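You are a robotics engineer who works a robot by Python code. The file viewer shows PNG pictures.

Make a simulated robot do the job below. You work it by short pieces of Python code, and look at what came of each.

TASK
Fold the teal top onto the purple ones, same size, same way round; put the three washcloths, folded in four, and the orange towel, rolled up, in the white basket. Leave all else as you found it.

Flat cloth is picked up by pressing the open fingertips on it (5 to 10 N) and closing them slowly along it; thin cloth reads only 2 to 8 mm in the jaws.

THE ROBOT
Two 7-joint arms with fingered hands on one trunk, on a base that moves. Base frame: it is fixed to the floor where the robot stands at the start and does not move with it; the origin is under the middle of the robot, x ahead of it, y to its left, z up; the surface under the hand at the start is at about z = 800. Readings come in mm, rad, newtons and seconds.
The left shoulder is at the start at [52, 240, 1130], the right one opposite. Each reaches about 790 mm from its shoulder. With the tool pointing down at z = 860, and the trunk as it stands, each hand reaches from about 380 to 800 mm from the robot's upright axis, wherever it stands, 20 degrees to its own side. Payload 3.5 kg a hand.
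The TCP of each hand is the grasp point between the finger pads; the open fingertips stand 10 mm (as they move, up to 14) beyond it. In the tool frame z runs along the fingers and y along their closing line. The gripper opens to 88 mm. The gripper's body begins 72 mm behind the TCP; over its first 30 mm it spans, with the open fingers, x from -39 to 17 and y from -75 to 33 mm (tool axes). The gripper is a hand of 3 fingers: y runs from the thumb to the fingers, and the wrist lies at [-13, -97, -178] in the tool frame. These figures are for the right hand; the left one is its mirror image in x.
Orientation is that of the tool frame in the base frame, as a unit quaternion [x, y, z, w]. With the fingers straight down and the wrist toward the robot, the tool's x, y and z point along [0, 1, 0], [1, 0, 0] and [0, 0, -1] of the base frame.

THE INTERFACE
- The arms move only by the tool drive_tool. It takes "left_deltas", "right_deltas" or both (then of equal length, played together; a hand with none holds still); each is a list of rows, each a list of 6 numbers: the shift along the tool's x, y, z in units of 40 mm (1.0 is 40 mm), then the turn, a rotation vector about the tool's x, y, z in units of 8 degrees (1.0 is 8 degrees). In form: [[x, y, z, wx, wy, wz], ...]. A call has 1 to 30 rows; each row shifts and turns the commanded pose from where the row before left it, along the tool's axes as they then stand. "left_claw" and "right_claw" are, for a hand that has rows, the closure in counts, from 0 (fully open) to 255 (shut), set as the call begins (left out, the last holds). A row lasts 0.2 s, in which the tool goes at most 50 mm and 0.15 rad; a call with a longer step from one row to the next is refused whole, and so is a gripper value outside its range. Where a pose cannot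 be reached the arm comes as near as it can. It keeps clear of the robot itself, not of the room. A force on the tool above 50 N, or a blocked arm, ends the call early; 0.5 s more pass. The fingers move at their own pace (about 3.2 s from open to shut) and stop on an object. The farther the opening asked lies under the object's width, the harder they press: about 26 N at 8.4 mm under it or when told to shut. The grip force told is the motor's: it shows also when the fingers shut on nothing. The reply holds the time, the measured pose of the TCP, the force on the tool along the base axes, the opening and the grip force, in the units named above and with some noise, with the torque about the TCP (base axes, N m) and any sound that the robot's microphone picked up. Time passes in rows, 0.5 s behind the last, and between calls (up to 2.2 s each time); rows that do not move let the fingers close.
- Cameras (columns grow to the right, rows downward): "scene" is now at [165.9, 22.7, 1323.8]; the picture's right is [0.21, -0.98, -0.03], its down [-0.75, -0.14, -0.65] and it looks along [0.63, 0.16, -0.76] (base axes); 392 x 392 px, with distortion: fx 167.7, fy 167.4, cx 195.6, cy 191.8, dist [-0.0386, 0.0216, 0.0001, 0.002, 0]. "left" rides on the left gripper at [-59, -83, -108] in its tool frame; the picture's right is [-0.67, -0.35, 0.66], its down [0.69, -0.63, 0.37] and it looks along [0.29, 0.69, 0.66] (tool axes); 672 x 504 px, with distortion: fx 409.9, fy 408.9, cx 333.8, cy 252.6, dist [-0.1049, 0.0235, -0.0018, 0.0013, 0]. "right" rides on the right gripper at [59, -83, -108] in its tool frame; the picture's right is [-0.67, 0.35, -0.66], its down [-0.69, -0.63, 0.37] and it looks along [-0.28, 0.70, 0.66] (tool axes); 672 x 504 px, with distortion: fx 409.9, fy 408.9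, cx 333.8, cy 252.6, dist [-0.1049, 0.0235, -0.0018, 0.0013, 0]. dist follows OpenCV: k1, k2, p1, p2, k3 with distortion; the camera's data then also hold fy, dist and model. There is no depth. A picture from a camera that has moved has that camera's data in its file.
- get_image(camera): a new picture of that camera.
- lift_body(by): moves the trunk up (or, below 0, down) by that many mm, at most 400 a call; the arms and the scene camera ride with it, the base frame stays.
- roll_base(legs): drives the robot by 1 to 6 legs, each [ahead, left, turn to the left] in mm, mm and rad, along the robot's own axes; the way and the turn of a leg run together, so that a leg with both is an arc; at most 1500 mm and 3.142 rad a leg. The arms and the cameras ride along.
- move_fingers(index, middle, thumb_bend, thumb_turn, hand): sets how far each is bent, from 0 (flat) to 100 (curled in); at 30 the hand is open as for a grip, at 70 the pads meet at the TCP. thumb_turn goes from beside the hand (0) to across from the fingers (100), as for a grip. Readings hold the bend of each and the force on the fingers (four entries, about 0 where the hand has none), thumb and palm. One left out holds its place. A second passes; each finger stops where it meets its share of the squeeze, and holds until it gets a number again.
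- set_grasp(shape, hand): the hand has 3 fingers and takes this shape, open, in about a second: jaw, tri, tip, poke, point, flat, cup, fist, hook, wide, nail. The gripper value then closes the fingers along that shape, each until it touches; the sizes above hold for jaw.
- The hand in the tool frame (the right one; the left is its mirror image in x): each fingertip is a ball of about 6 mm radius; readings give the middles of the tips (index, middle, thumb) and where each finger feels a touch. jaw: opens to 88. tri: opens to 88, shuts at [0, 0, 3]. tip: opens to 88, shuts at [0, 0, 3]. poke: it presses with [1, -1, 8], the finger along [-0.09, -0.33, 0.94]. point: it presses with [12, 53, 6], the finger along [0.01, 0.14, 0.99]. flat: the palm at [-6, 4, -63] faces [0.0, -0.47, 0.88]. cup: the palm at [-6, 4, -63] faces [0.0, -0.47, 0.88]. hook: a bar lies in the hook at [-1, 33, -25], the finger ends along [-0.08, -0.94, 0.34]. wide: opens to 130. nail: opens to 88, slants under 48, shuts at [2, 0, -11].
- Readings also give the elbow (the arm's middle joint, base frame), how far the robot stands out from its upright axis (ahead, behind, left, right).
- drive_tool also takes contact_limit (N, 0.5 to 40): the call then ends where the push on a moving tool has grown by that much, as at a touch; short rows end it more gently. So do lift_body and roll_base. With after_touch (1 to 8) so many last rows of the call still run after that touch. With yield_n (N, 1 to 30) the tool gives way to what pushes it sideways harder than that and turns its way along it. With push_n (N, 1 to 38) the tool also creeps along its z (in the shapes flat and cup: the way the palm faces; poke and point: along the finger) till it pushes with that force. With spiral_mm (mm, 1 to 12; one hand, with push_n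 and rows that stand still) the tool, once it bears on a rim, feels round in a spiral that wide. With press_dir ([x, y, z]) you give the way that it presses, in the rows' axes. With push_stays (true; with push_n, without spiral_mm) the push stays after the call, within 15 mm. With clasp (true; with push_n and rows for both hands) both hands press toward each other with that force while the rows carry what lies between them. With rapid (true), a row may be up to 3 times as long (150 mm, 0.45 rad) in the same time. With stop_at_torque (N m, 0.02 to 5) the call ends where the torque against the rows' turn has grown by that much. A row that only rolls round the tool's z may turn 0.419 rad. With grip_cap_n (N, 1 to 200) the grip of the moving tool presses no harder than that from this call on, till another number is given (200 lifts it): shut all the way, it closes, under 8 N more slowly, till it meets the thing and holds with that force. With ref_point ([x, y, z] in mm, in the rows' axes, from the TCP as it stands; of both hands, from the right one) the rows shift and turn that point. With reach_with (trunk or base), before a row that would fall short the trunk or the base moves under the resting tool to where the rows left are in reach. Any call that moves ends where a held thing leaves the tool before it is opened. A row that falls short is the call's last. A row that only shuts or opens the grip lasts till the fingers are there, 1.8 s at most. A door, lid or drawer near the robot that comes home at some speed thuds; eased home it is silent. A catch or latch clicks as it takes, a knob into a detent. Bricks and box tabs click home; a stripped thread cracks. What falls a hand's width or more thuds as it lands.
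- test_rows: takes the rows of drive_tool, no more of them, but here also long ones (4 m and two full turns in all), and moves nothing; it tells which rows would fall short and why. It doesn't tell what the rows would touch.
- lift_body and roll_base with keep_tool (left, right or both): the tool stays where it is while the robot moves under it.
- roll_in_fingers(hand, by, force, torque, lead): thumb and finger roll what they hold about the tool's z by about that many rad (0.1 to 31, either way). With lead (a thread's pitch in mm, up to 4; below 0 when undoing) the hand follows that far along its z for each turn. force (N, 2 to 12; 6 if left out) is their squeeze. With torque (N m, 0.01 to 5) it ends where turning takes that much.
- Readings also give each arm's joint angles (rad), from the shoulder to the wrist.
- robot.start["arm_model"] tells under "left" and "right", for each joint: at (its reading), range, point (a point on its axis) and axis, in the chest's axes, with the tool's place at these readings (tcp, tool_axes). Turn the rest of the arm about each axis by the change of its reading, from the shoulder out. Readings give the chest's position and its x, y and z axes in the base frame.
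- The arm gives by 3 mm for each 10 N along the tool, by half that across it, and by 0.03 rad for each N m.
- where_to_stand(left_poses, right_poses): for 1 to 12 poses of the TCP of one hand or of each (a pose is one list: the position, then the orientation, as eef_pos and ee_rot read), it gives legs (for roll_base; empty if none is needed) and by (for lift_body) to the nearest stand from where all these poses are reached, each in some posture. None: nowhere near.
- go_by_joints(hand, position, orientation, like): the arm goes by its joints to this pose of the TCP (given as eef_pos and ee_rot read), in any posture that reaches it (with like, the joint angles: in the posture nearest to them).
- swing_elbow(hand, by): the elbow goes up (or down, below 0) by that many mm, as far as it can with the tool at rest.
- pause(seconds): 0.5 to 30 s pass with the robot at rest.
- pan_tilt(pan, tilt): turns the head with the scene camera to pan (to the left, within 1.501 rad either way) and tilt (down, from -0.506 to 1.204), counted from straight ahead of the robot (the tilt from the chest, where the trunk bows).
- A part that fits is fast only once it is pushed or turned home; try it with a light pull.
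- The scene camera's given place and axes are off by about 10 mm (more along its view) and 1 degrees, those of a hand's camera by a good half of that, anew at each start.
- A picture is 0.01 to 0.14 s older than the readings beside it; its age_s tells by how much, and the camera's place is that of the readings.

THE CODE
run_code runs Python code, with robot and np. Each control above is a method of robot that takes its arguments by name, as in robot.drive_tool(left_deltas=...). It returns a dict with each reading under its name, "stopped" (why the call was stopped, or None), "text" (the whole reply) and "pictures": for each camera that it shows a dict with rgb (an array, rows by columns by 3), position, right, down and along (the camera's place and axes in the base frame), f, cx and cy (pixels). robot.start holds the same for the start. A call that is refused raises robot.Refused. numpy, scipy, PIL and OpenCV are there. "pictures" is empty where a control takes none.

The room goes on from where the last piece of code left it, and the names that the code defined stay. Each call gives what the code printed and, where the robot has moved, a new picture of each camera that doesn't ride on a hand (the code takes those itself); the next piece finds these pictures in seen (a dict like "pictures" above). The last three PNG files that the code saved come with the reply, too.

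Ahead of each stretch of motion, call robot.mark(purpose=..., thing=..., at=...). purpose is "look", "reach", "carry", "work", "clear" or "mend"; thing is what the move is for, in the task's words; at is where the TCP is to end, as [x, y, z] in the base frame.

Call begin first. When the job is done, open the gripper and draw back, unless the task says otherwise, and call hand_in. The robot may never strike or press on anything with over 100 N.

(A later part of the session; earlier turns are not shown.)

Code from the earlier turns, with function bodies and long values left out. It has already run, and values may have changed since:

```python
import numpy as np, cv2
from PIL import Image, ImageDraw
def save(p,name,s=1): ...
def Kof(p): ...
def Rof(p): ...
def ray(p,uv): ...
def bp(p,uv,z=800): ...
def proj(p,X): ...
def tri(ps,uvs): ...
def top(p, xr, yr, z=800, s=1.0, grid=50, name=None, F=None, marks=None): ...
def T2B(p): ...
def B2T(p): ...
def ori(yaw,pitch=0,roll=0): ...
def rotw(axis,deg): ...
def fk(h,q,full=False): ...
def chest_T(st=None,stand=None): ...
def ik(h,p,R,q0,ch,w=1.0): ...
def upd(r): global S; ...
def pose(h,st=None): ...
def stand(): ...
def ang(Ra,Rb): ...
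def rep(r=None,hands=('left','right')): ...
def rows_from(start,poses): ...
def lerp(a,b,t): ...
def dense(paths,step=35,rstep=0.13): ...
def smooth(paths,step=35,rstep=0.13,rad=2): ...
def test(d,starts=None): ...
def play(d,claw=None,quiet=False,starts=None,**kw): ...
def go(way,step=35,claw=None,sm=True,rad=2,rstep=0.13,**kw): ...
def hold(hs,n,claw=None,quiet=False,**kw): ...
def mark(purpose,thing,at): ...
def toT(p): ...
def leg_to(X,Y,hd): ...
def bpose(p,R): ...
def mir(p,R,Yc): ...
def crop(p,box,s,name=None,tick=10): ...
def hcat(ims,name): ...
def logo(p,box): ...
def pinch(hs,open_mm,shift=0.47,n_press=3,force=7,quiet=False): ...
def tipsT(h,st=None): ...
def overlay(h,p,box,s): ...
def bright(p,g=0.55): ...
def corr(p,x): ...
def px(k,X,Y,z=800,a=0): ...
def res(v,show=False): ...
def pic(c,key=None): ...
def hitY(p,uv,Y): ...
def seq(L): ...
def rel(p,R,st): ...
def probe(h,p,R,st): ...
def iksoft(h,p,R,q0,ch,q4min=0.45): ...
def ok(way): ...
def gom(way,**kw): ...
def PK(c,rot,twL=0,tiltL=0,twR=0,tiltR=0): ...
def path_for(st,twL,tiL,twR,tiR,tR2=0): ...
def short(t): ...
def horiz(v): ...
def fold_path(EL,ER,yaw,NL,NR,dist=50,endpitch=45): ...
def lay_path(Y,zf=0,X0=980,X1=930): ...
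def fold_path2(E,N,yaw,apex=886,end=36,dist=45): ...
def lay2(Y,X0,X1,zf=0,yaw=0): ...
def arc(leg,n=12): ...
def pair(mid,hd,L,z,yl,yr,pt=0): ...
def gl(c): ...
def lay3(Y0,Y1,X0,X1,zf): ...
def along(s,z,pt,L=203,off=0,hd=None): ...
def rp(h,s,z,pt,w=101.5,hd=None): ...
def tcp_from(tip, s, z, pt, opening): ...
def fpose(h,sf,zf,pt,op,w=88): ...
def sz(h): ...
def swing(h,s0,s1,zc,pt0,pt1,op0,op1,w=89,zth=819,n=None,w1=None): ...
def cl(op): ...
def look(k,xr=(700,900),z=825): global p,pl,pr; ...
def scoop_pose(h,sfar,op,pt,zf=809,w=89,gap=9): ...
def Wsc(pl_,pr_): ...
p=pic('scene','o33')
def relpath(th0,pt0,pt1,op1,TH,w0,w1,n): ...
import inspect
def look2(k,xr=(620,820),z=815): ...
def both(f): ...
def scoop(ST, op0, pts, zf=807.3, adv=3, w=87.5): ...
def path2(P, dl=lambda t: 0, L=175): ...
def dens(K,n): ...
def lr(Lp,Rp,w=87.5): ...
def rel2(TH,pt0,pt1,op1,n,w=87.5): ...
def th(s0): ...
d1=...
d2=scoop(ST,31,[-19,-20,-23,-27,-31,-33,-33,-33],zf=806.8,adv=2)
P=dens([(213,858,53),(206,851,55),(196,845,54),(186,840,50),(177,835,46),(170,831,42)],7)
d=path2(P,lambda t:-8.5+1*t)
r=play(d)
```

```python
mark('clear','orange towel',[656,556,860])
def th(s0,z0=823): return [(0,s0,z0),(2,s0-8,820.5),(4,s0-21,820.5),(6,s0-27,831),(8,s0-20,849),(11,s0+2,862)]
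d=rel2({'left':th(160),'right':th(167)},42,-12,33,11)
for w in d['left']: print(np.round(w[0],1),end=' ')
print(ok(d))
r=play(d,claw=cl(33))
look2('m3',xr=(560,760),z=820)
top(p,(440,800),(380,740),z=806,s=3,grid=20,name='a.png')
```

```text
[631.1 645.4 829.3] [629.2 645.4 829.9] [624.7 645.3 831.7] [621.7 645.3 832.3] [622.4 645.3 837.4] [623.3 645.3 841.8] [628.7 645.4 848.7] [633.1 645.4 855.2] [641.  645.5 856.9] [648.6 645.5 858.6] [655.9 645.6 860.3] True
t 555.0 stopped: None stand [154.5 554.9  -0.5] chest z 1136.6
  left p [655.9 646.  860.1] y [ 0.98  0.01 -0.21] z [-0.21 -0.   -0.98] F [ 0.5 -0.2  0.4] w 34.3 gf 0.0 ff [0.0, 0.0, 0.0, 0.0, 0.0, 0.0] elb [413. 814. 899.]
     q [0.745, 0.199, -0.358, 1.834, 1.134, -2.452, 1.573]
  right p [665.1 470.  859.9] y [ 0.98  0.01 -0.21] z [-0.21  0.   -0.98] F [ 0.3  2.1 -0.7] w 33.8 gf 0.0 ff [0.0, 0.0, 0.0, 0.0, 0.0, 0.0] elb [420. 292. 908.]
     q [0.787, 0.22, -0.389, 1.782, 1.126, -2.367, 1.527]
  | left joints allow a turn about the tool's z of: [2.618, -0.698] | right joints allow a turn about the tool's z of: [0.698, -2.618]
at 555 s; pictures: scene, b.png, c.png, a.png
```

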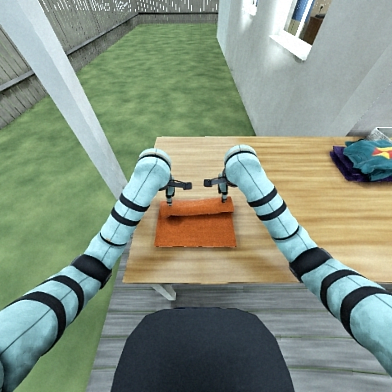

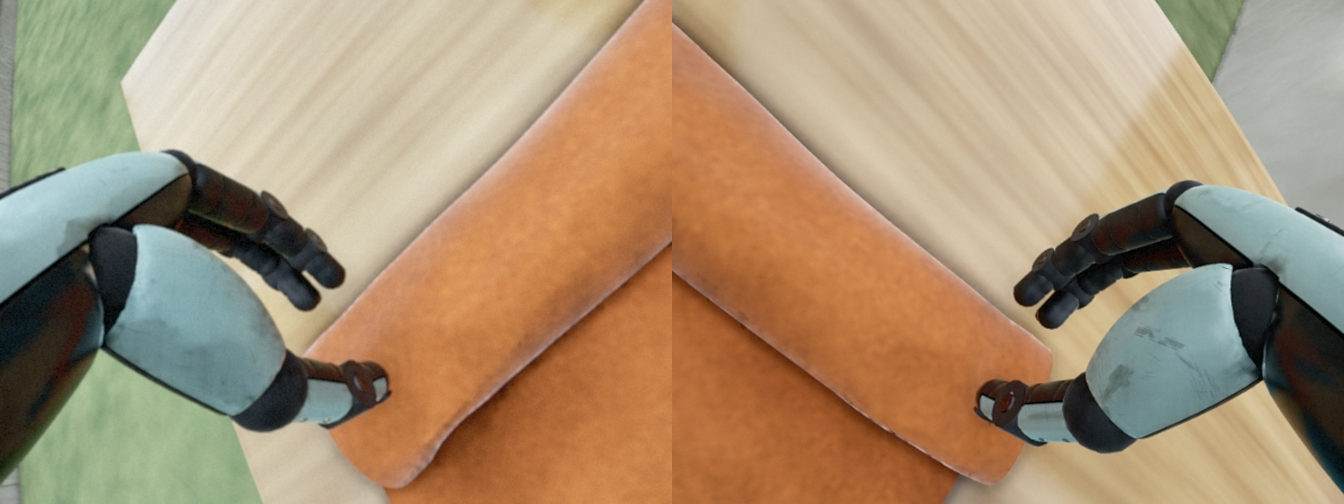

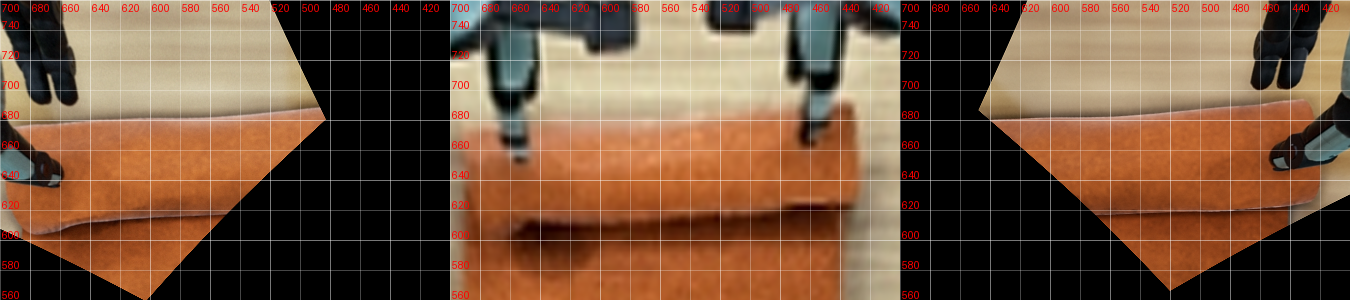

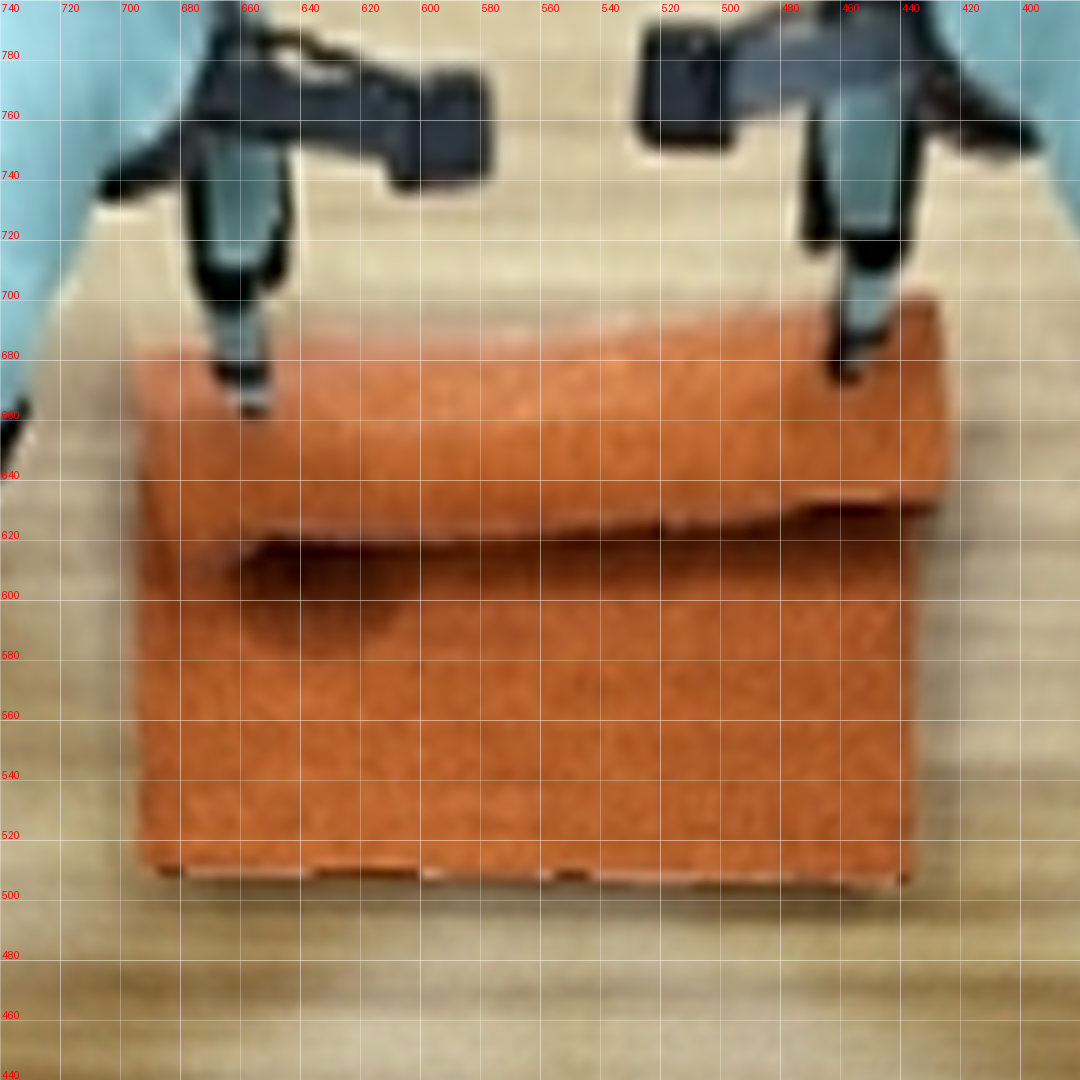

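```python
SF={'left':689-471.2,'right':701-472.8}
d1=both(lambda h:[fpose(h,SF[h]-5,845,-17,34,w=87.5),fpose(h,SF[h]-1,832,-21,34,w=87.5),fpose(h,SF[h],820,-22,34,w=87.5),fpose(h,SF[h],812,-22,34,w=87.5),fpose(h,SF[h],807.8,-22,34,w=87.5)])
for h,dy in (('left',3),('right',0)):
    d1[h]=[(q[0]+np.array([0,dy*min(1,(i+1)/2),0]),q[1]) for i,q in enumerate(d1[h])]
ST={h:SF[h]-42.7 for h in SF}
d2=scoop(ST,34,[-19,-20,-22,-25,-29,-32,-32,-32,-32],zf=806.8,adv=2)
d2['left']=[(q[0]+np.array([0,3,0]),q[1]) for q in d2['left']]
good=ok({h:d1[h]+d2[h] for h in d1});print(good)
if good:
    mark('reach','orange towel',[660,558,813])
    r=play(d1)
    if r['stopped'] is None:
        r=play(d2,claw=255)
    print(tipsT('left'),tipsT('right'))
    look2('m4',xr=(560,760),z=820)
```

```text
True
t 556.5 stopped: None stand [154.5 554.9  -0.5] chest z 1136.7
  left p [669.9 648.4 818.9] y [ 0.93  0.   -0.37] z [-0.37 -0.   -0.93] F [ 0.4 -1.4  1.5] w 34.6 gf 0.1 ff [0.1, 0.0, 0.1, 0.0, 0.1, 0.0] elb [430. 820. 914.]
     q [0.812, 0.239, -0.389, 1.59, 1.206, -2.325, 1.497]
  right p [681.  471.1 818.7] y [ 0.93  0.01 -0.37] z [-0.37 -0.01 -0.93] F [-1.3  3.3  0.3] w 33.8 gf 0.0 ff [0.0, 0.0, 0.0, 0.1, 0.0, 0.1] elb [440. 293. 927.]
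     q [0.873, 0.243, -0.435, 1.508, 1.197, -2.248, 1.452]
  | left joints allow a turn about the tool's z of: [1.92, -0.873] | right joints allow a turn about the tool's z of: [1.047, -1.745]
t 558.7 stopped: None stand [154.5 554.9  -0.5] chest z 1136.4
  left p [655.  648.2 813.2] y [ 0.85  0.01 -0.53] z [-0.53 -0.01 -0.85] F [ 2.2 -1.3  3.8] w 0.0 gf 26.6 ff [0.1, 0.0, 0.1, 0.0, 0.1, 0.0] elb [442. 819. 925.]
     q [0.864, 0.248, -0.396, 1.48, 1.447, -2.468, 1.623]
  right p [666.6 470.6 813.3] y [ 0.85  0.01 -0.53] z [-0.53 -0.   -0.85] F [-1.6  4.9  3.3] w 0.0 gf 26.5 ff [0.1, 0.1, 0.0, 0.0, 0.0, 0.1] elb [452. 296. 939.]
     q [0.929, 0.25, -0.445, 1.391, 1.419, -2.372, 1.55]
  | left joints allow a turn about the tool's z of: [1.745, -1.396] | right joints allow a turn about the tool's z of: [1.396, -1.571]
[[653.34176464 643.17517989 810.29022491]
 [654.68750412 655.99169158 809.99694455]
 [643.60176991 648.68455533 817.05330741]] [[666.2091014  475.64852592 809.16847634]
 [666.93207731 460.8523778  809.2046241 ]
 [653.6619284  471.85237867 818.10255244]]
at 560 s; pictures: scene, b.png, c.png, a.png
```

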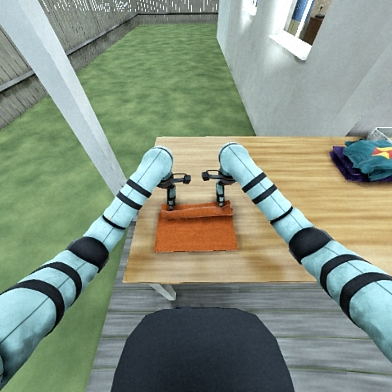

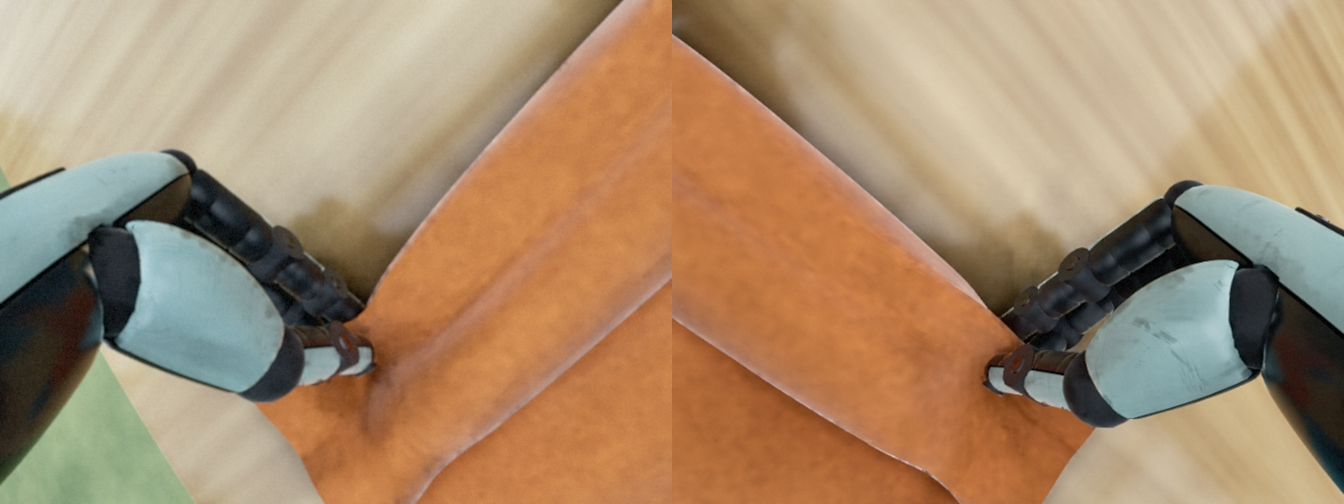

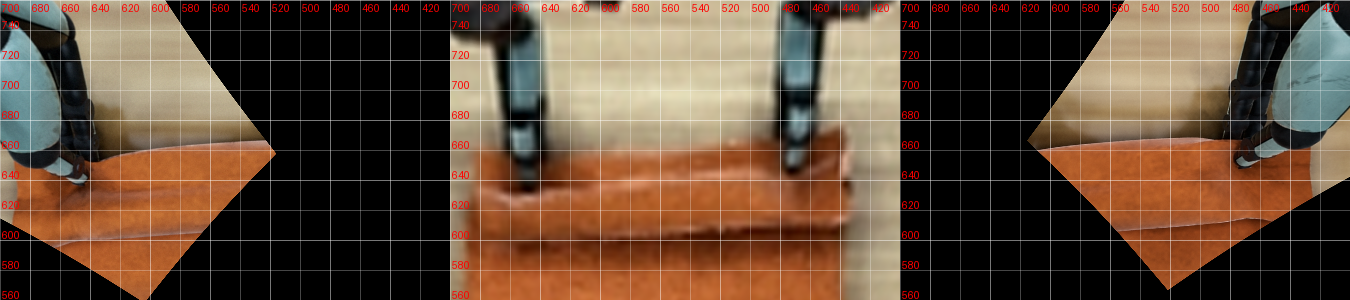

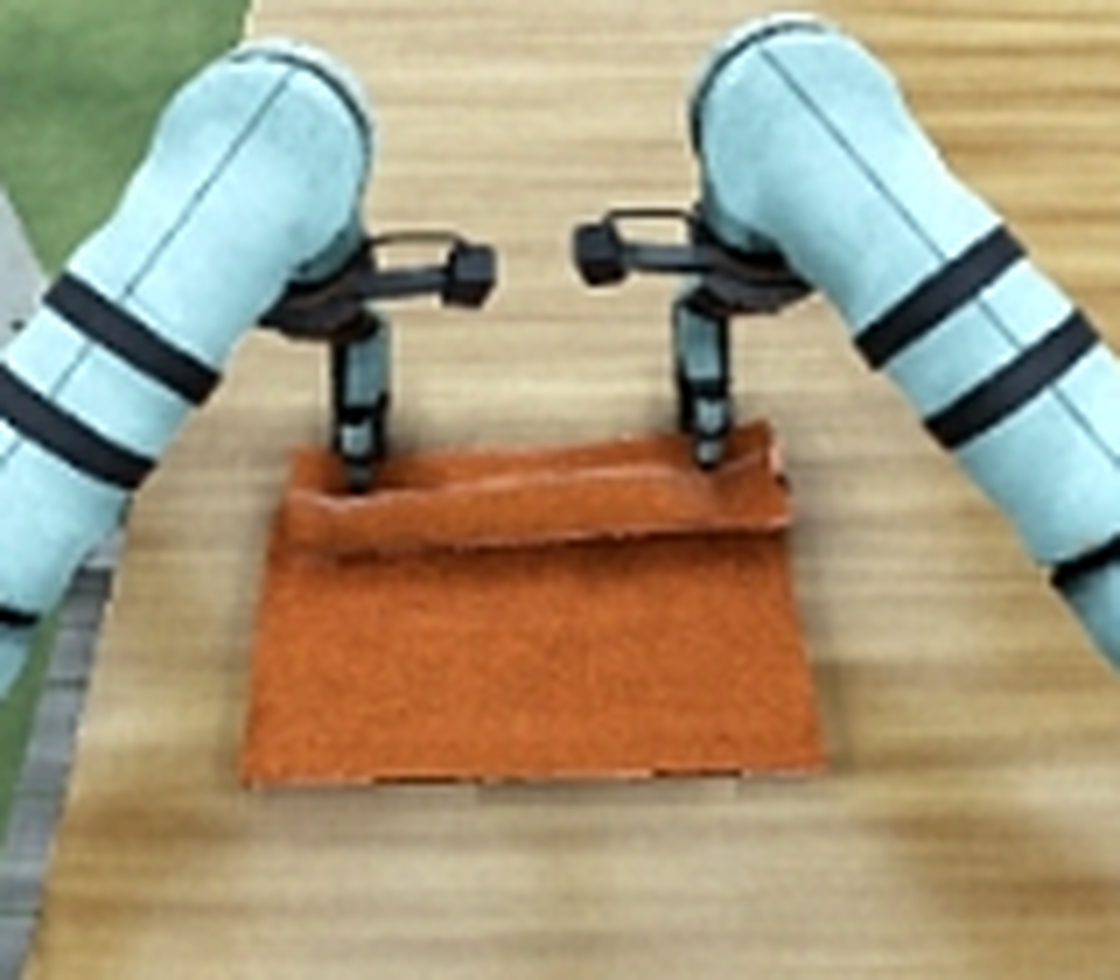

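```python
mark('work','orange towel',[697,558,866])
def sh(d,dl=3,dr=0):
    return {'left':[(q[0]+np.array([0,dl,0]),q[1]) for q in d['left']],'right':[(q[0]+np.array([0,dr,0]),q[1]) for q in d['right']]}
P=dens([(189,813,-32),(198,827,-18),(213,841,-2),(230,854,14),(245,863,28),(253,867,40)],10)+dens([(253,867,40),(243,868,47),(225,866,53)],4)
d=sh(path2(P,lambda t:-10+4*t))
print(ok(d))
r=play(d)
look2('m5',xr=(580,780),z=820)
```

```text
True
t 563.5 stopped: None stand [154.5 554.9  -0.5] chest z 1136.7
  left p [692.9 649.3 865.4] y [0.6  0.01 0.8 ] z [ 0.8   0.01 -0.6 ] F [ 0.3 -0.9 -0.4] w 0.0 gf 26.6 ff [0.0, 0.0, 0.0, 0.0, 0.0, 0.0] elb [357. 915. 891.]
     q [0.553, 0.543, -0.935, 1.927, -0.504, -1.375, 1.85]
  right p [700.6 471.2 864.8] y [0.6 0.  0.8] z [ 0.8   0.01 -0.6 ] F [ 1.4 -3.6 -1.8] w 0.0 gf 25.4 ff [0.1, 0.0, 0.1, 0.0, 0.0, 0.0] elb [360. 205. 890.]
     q [0.576, 0.517, -0.934, 1.885, -0.517, -1.319, 1.833]
  | left joints allow a turn about the tool's z of: [2.618, -1.047] | right joints allow a turn about the tool's z of: [1.047, -2.443]
at 563 s; pictures: scene, b.png, c.png, a.png
```

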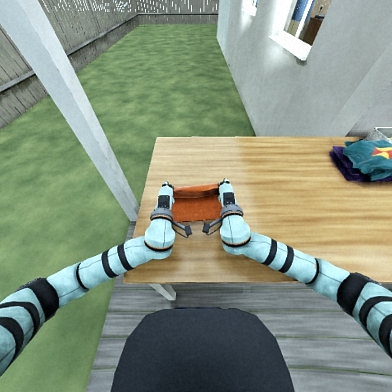

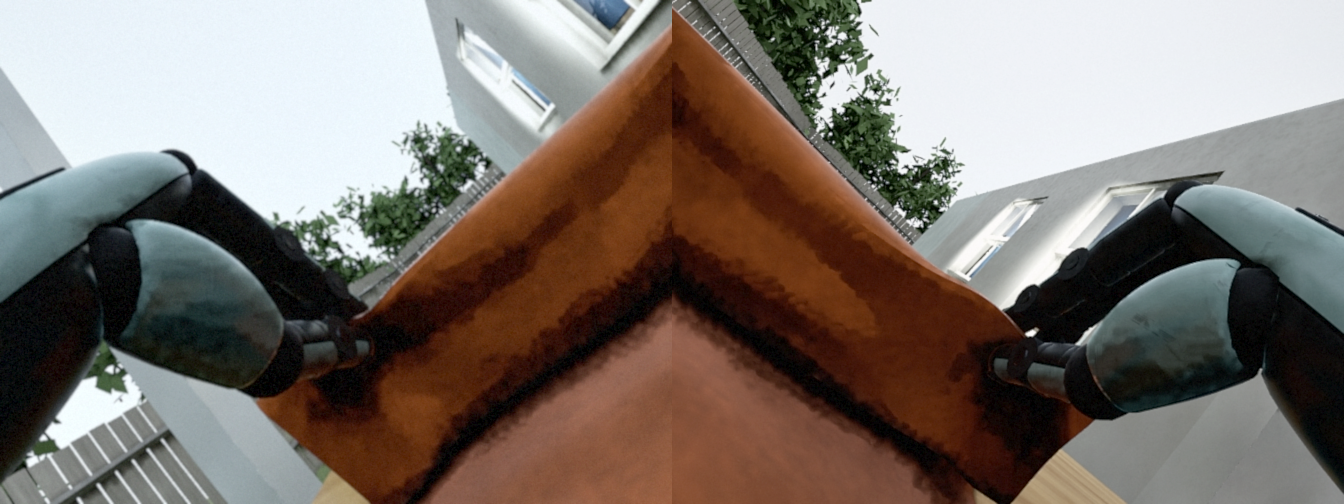

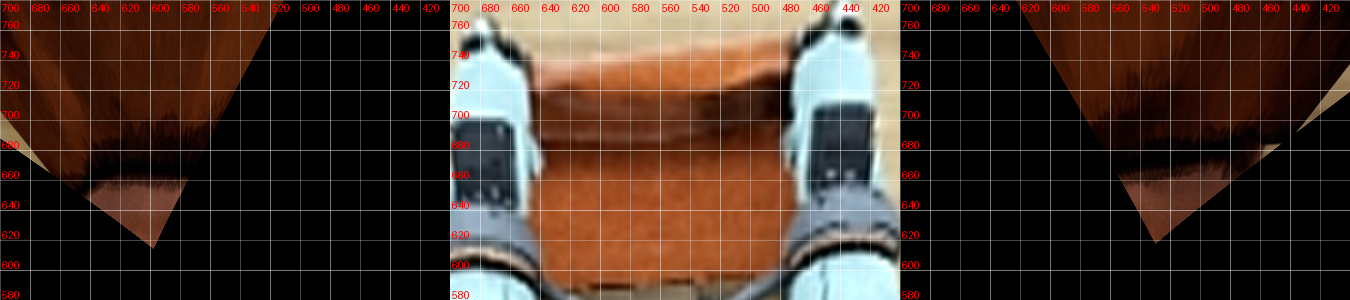

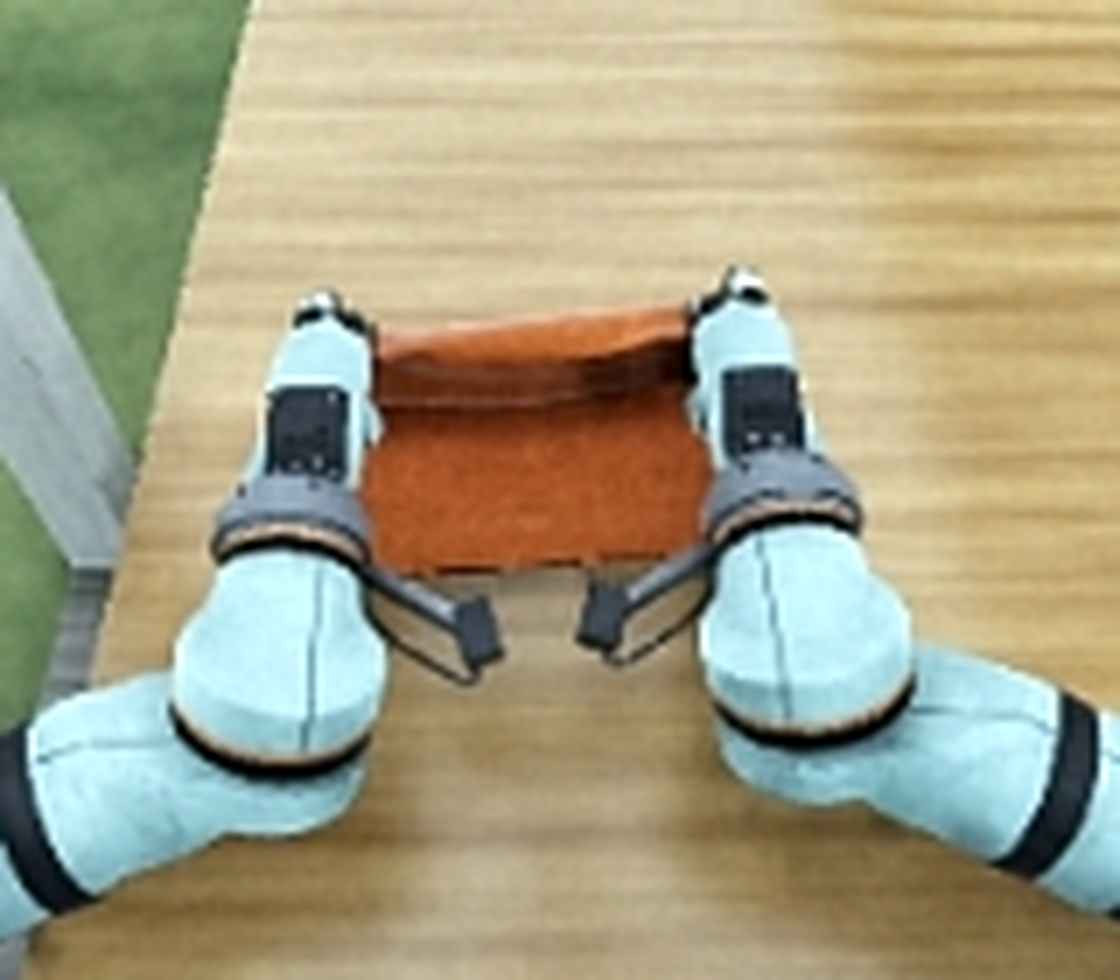

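```python
mark('work','orange towel',[641,558,831])
P=dens([(225,866,53),(214,861,55),(202,855,54),(189,848,50),(177,839,46),(169,831,42)],8)
d=sh(path2(P,lambda t:-6+2*t))
print(ok(d))
r=play(d)
print(tipsT('left')[2],tipsT('right')[2])
look2('m6',xr=(560,760),z=820)
```

```text
True
t 565.6 stopped: None stand [154.5 555.   -0.5] chest z 1136.7
  left p [637.6 648.6 831.3] y [ 0.74 -0.    0.67] z [ 0.67  0.   -0.74] F [-0.3 -1.5  0.8] w 0.0 gf 26.0 ff [0.0, 0.0, 0.1, 0.0, 0.1, 0.1] elb [323. 920. 877.]
     q [0.435, 0.539, -0.937, 2.066, -0.34, -1.463, 1.735]
  right p [644.1 470.5 832.1] y [0.74 0.01 0.67] z [ 0.67  0.   -0.74] F [ 1.3 -2.2  0.5] w 0.0 gf 25.9 ff [0.0, 0.1, 0.0, 0.1, 0.1, 0.1] elb [327. 198. 877.]
     q [0.464, 0.518, -0.946, 2.032, -0.346, -1.438, 1.726]
  | left joints allow a turn about the tool's z of: [2.443, -1.047] | right joints allow a turn about the tool's z of: [1.047, -2.443]
[632.96784181 647.62557542 823.61864845] [639.07040208 471.2937263  822.76770114]
at 566 s; pictures: scene, b.png, c.png, a.png
```

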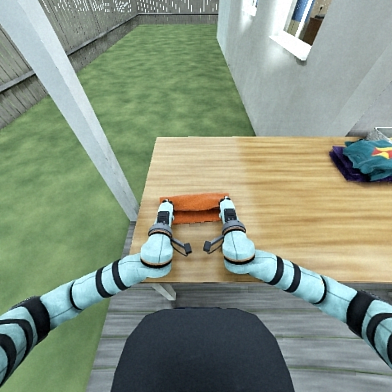

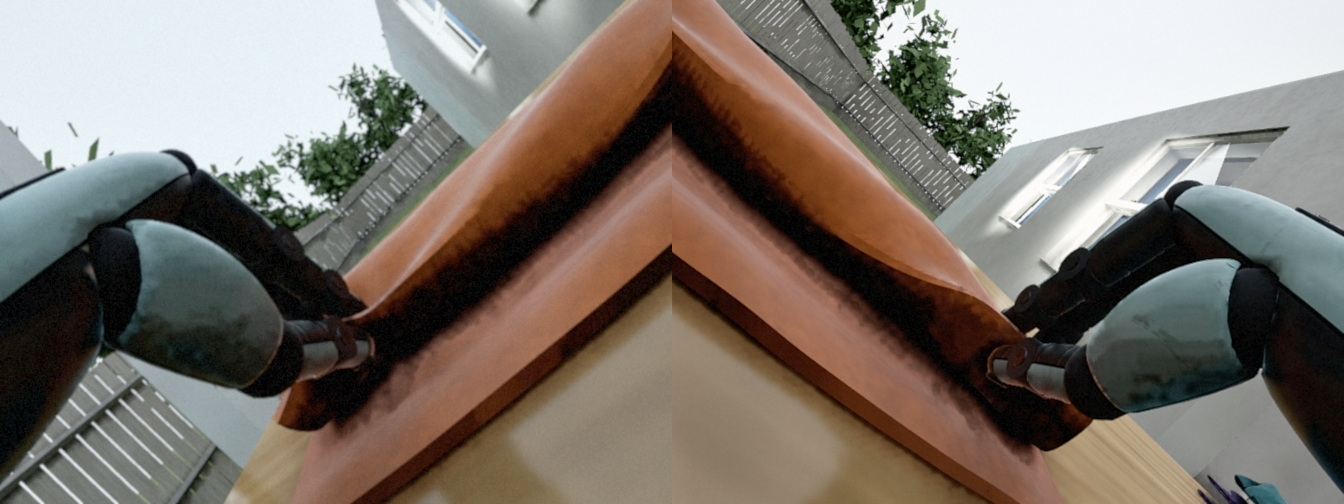

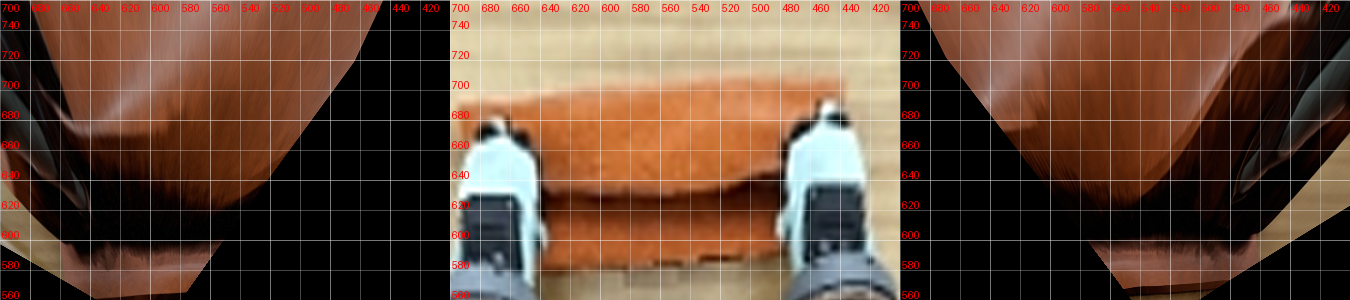

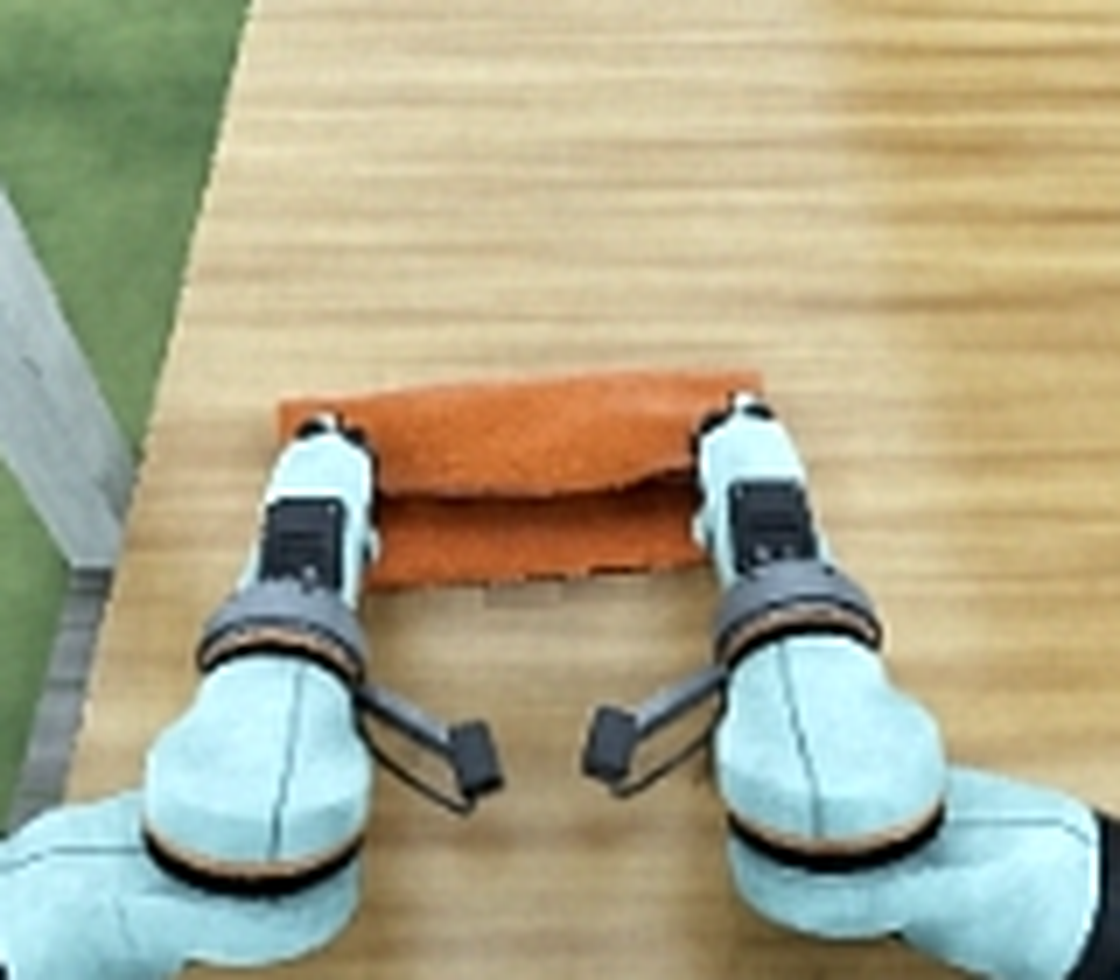

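```python
mark('clear','orange towel',[668,558,864])
def th(s0,z0=823): return [(0,s0,z0),(2,s0-7,820.5),(4,s0-19,820.5),(6,s0-24,831),(8,s0-15,850),(11,s0+12,866)]
d=sh(rel2({'left':th(161.5),'right':th(166.5)},42,-12,37,11))
print(ok(d))
r=play(d,claw=cl(37))
look2('m7',xr=(560,760),z=820)
top(p,(500,800),(380,740),z=812,s=3,grid=20,name='a.png')
```

```text
True
t 568.4 stopped: None stand [154.5 554.9  -0.5] chest z 1136.5
  left p [669.4 648.4 863.6] y [ 0.98  0.01 -0.21] z [-0.21 -0.   -0.98] F [ 0.4  0.3 -0.3] w 37.3 gf 0.1 ff [0.0, 0.1, 0.0, 0.0, 0.1, 0.1] elb [420. 813. 905.]
     q [0.775, 0.199, -0.337, 1.789, 1.112, -2.414, 1.525]
  right p [675.7 470.8 863.4] y [ 0.98  0.01 -0.21] z [-0.21 -0.   -0.98] F [-0.7  2.4 -0.9] w 37.8 gf 0.1 ff [0.1, 0.1, 0.0, 0.0, 0.0, 0.0] elb [428. 296. 915.]
     q [0.822, 0.216, -0.382, 1.733, 1.126, -2.354, 1.506]
  | left joints allow a turn about the tool's z of: [2.618, -0.698] | right joints allow a turn about the tool's z of: [0.873, -2.443]
at 568 s; pictures: scene, b.png, c.png, a.png
```

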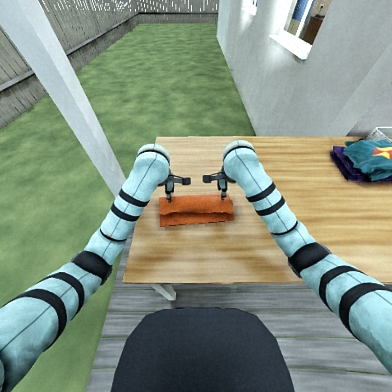

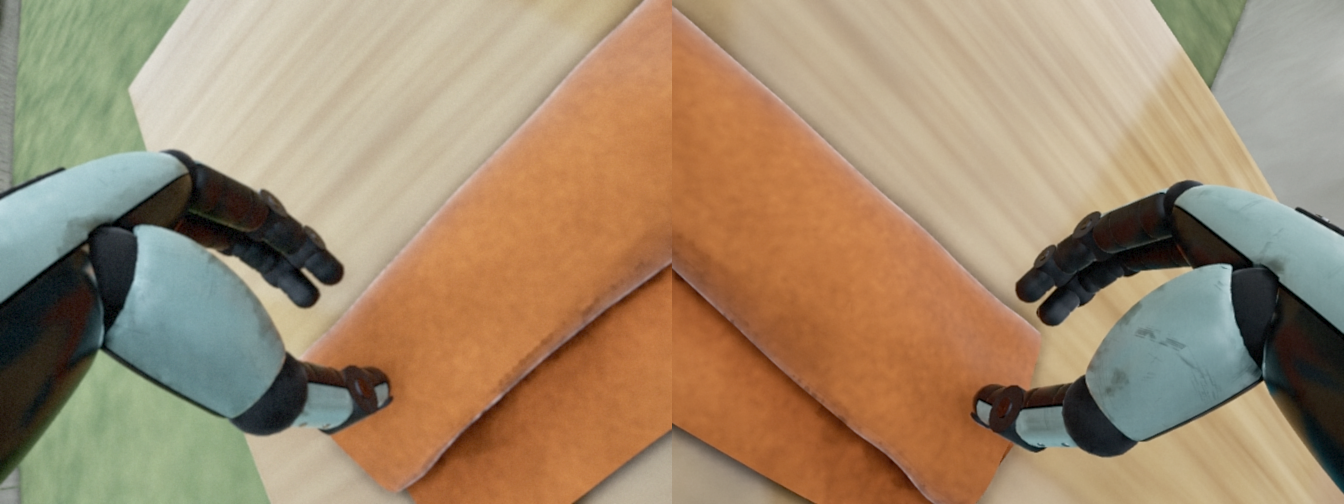

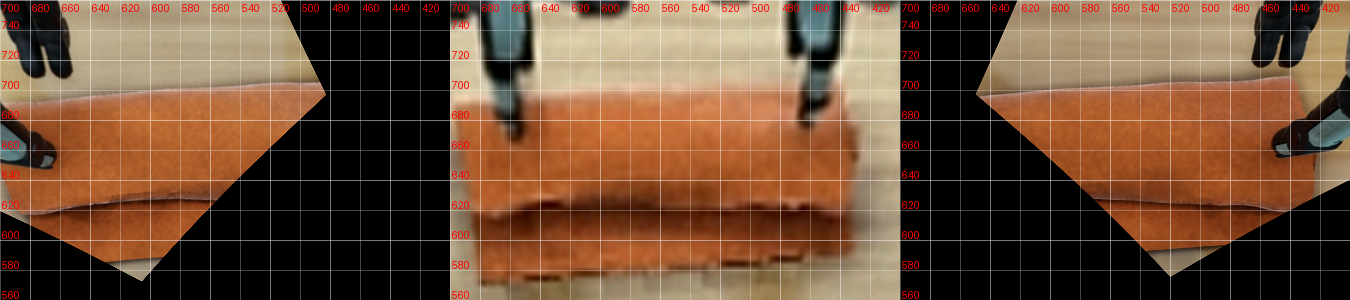

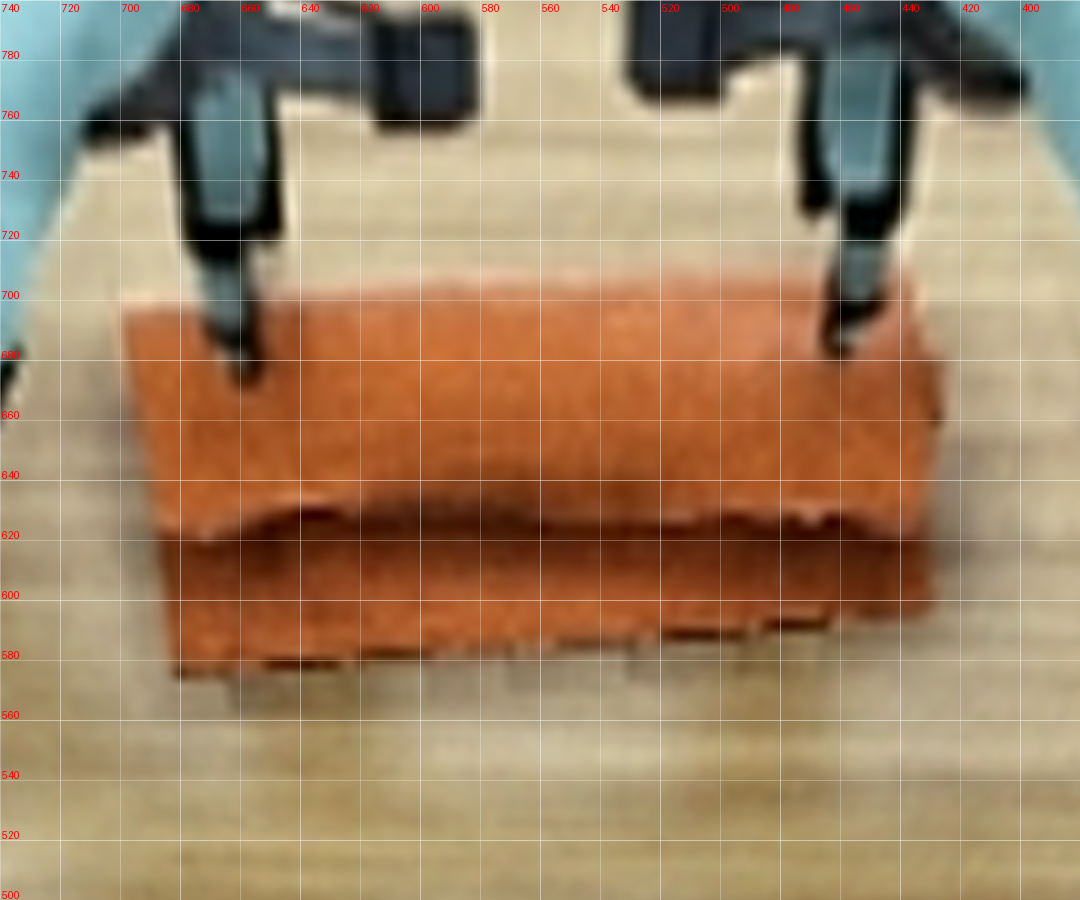

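```python
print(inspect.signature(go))
Rv=ori(52,26);pv=np.array([728,382,846.])
cam=pv+Rv@np.array([59,-83,-108]);print('cam',cam,'look',Rv@np.array([-0.28,0.70,0.66]))
way={'right':[(np.array([705,420,872.]),ori(25,6)),(pv,Rv)]}
print(ok(way))
mark('look','orange towel',list(pv))
r=gom(way)
pe=pic('right','end1')
save(bright(pe,.7),'a.png',2)
```

```text
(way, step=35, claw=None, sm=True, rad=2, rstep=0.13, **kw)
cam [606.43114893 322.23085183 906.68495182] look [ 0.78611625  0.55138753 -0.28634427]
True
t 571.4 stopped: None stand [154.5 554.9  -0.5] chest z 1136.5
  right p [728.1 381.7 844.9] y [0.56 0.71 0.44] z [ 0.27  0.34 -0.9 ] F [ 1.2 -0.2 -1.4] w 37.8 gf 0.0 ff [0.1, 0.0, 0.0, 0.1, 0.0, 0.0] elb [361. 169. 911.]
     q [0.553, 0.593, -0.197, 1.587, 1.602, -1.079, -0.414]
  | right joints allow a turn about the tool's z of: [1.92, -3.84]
at 571 s; pictures: scene, a.png
```

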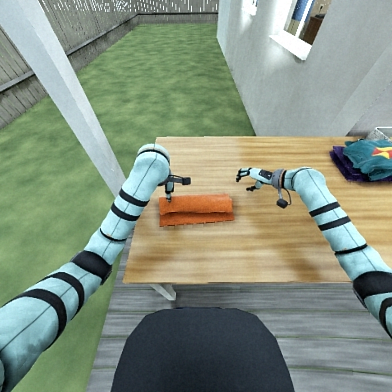

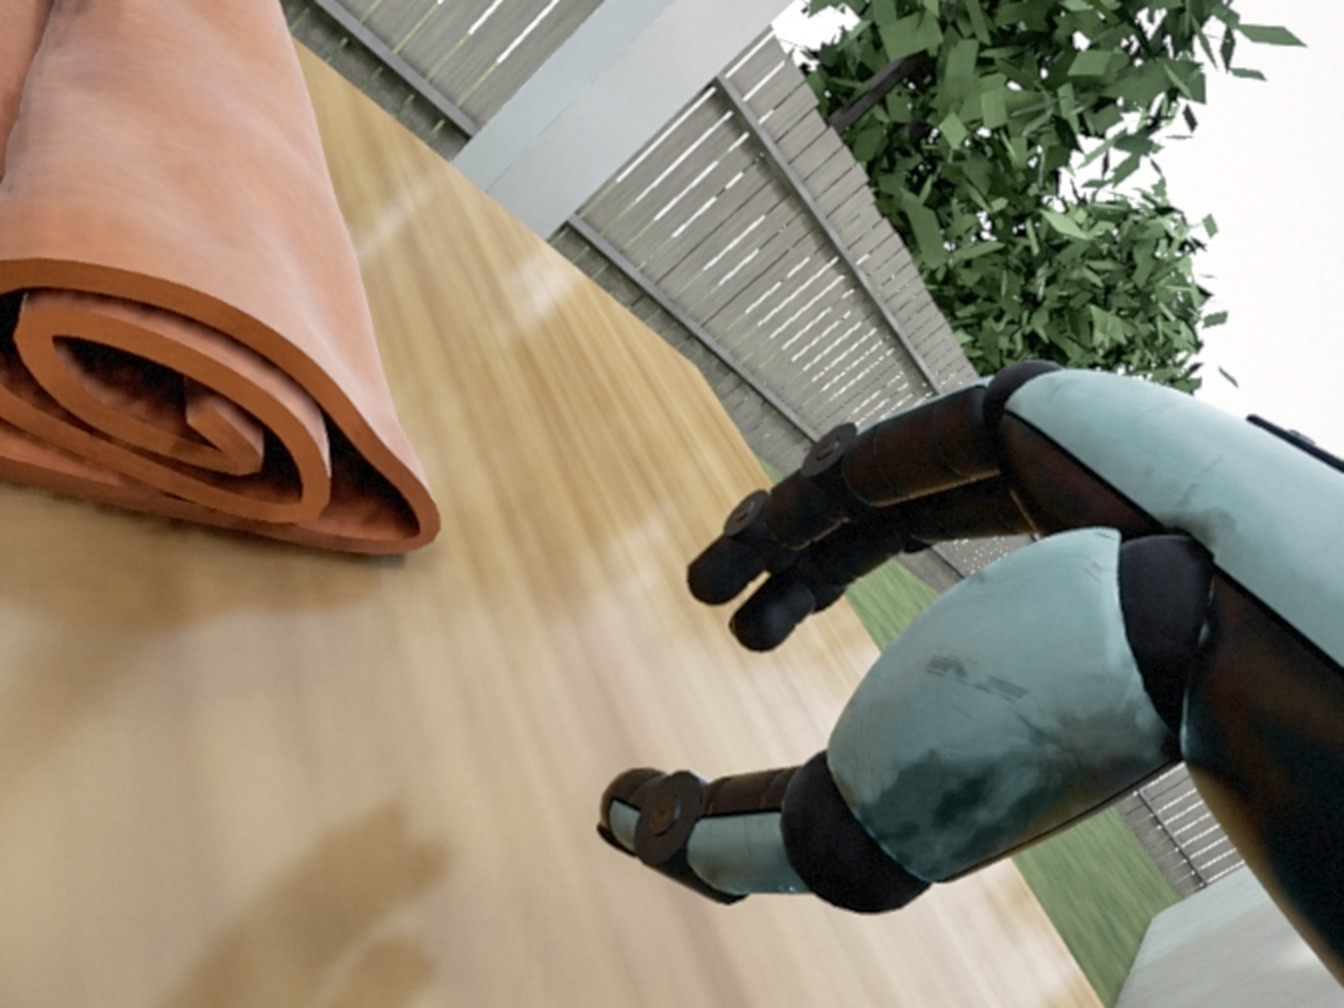

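```python
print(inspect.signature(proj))
import cv2
from PIL import ImageDraw
def side(q,Y,xr,zr,s=8,name=None):
    xs=np.arange(xr[0],xr[1],1/s);zs=np.arange(zr[1],zr[0],-1/s)
    XX,ZZ=np.meshgrid(xs,zs);P3=np.stack([XX.ravel(),np.full(XX.size,Y),ZZ.ravel()],1)
    uv=np.asarray(proj(q,P3)).reshape(len(zs),len(xs),2).astype(np.float32)
    im=cv2.remap(np.asarray(q['rgb']).astype(np.uint8),uv[...,0],uv[...,1],cv2.INTER_CUBIC)
    im=Image.fromarray(im);D=ImageDraw.Draw(im,'RGBA')
    for x in range(xr[0],xr[1],10): D.line([((x-xr[0])*s,0),((x-xr[0])*s,im.size[1])],fill=(255,255,255,70));D.text(((x-xr[0])*s+2,2),str(x),fill=(0,0,255,255))
    for z in range(zr[0],zr[1],10): D.line([(0,(zr[1]-z)*s),(im.size[0],(zr[1]-z)*s)],fill=(255,255,255,70));D.text((2,(zr[1]-z)*s),str(z),fill=(0,0,255,255))
    if name: im.save(name)
    return im
side(bright(pe,.7),433,(590,730),(790,860),name='a.png')
```

```text
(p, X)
at 571 s; pictures: a.png
```

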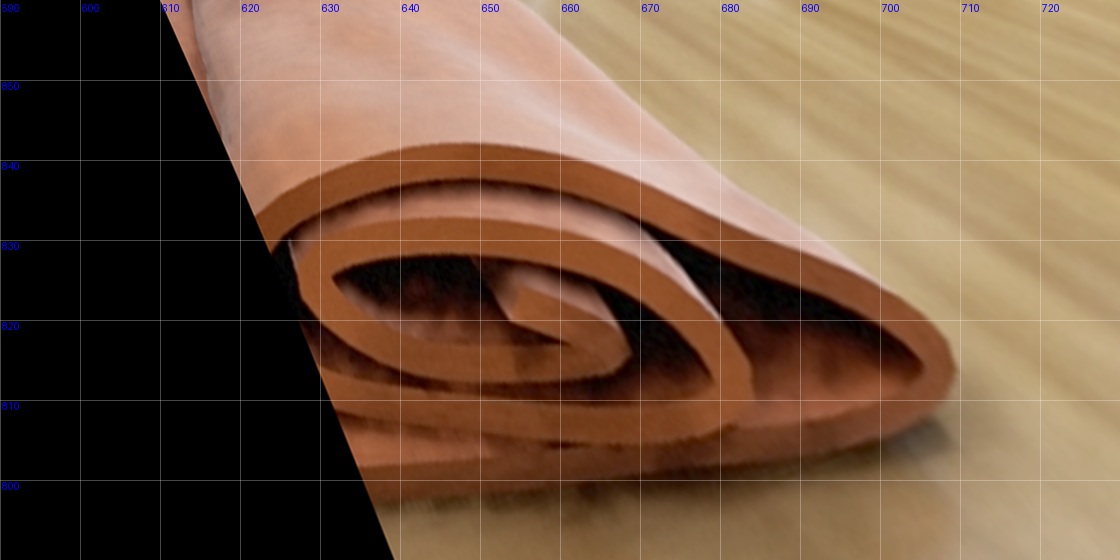

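```python
def tpose(h,Xt,zt,pt,op,Y):
    # pose that puts the thumb tip centre at table X=Xt, z=zt
    X_,z_=tcp_from('t',Xt,zt,pt,op);return (np.array([X_,Y,z_]),ori(0.5,pt))
def fposeX(h,Xf,zf,pt,op,Y):
    X_,z_=tcp_from('f',Xf,zf,pt,op);return (np.array([X_,Y,z_]),ori(0.5,pt))
YH={'left':648,'right':471}
XT={'left':590,'right':603}
way={'left':[(np.array([640,648,866.]),ori(0.5,8)),tpose('left',XT['left']-3,842,30,5,648),tpose('left',XT['left'],818,32,5,648)],
     'right':[(np.array([655,405,862.]),ori(25,28)),tpose('right',XT['right']-7,842,31,5,466),tpose('right',XT['right']-1,818,32,5,471)]}
print(ok(way))
mark('reach','orange towel',[602,560,816])
r=gom(way,claw=cl(5))
r=play(both(lambda h:[tpose(h,XT[h],812,32,5,YH[h]),tpose(h,XT[h],809,32,5,YH[h])]))
print(tipsT('left'),tipsT('right'))
look2('n0',xr=(560,760),z=812)
```

```text
True
t 574.5 stopped: None stand [154.5 555.   -0.5] chest z 1136.8
  left p [594.7 649.1 824.8] y [0.85 0.   0.53] z [ 0.53  0.   -0.85] F [-0.1  0.3 -0.4] w 5.7 gf 0.2 ff [0.1, 0.0, 0.0, 0.0, 0.0, 0.1] elb [319. 927. 879.]
     q [0.424, 0.565, -0.97, 2.206, -0.091, -1.67, 1.73]
  right p [607.6 470.2 825.4] y [0.85 0.01 0.53] z [ 0.53  0.01 -0.85] F [ 0.1 -1.1 -0.8] w 5.9 gf 0.0 ff [0.0, 0.0, 0.0, 0.1, 0.1, 0.0] elb [198. 316. 829.]
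     q [0.038, 0.049, -0.539, 2.14, -0.33, -1.117, 0.892]
  | left joints allow a turn about the tool's z of: [2.443, -1.047] | right joints allow a turn about the tool's z of: [0.175, -6.283]
t 575.5 stopped: None stand [154.5 554.9  -0.5] chest z 1136.7
  left p [595.6 647.7 816.6] y [0.85 0.01 0.53] z [ 0.53  0.   -0.85] F [-0.9 -1.7  1.2] w 5.7 gf 0.1 ff [0.0, 0.0, 0.0, 0.0, 0.0, 0.1] elb [318. 925. 877.]
     q [0.422, 0.557, -0.981, 2.176, -0.112, -1.658, 1.747]
  right p [608.2 470.8 816.4] y [0.85 0.01 0.53] z [ 0.53  0.01 -0.85] F [-0.1 -0.6  1.6] w 5.4 gf 0.0 ff [0.0, 0.0, 0.0, 0.0, 0.0, 0.0] elb [205. 301. 830.]
     q [0.063, 0.101, -0.571, 2.114, -0.346, -1.129, 0.981]
  | left joints allow a turn about the tool's z of: [2.443, -1.047] | right joints allow a turn about the tool's z of: [0.349, -6.283]
[[606.11189698 642.67703727 818.34327831]
 [603.40033257 657.14840424 818.25987391]
 [589.79399742 647.29285416 810.96016322]] [[616.88562861 475.69000837 817.39593098]
 [616.13852904 461.78068048 817.88831293]
 [602.46902283 470.62990332 809.22483468]]
at 575 s; pictures: scene, b.png, c.png, a.png
```

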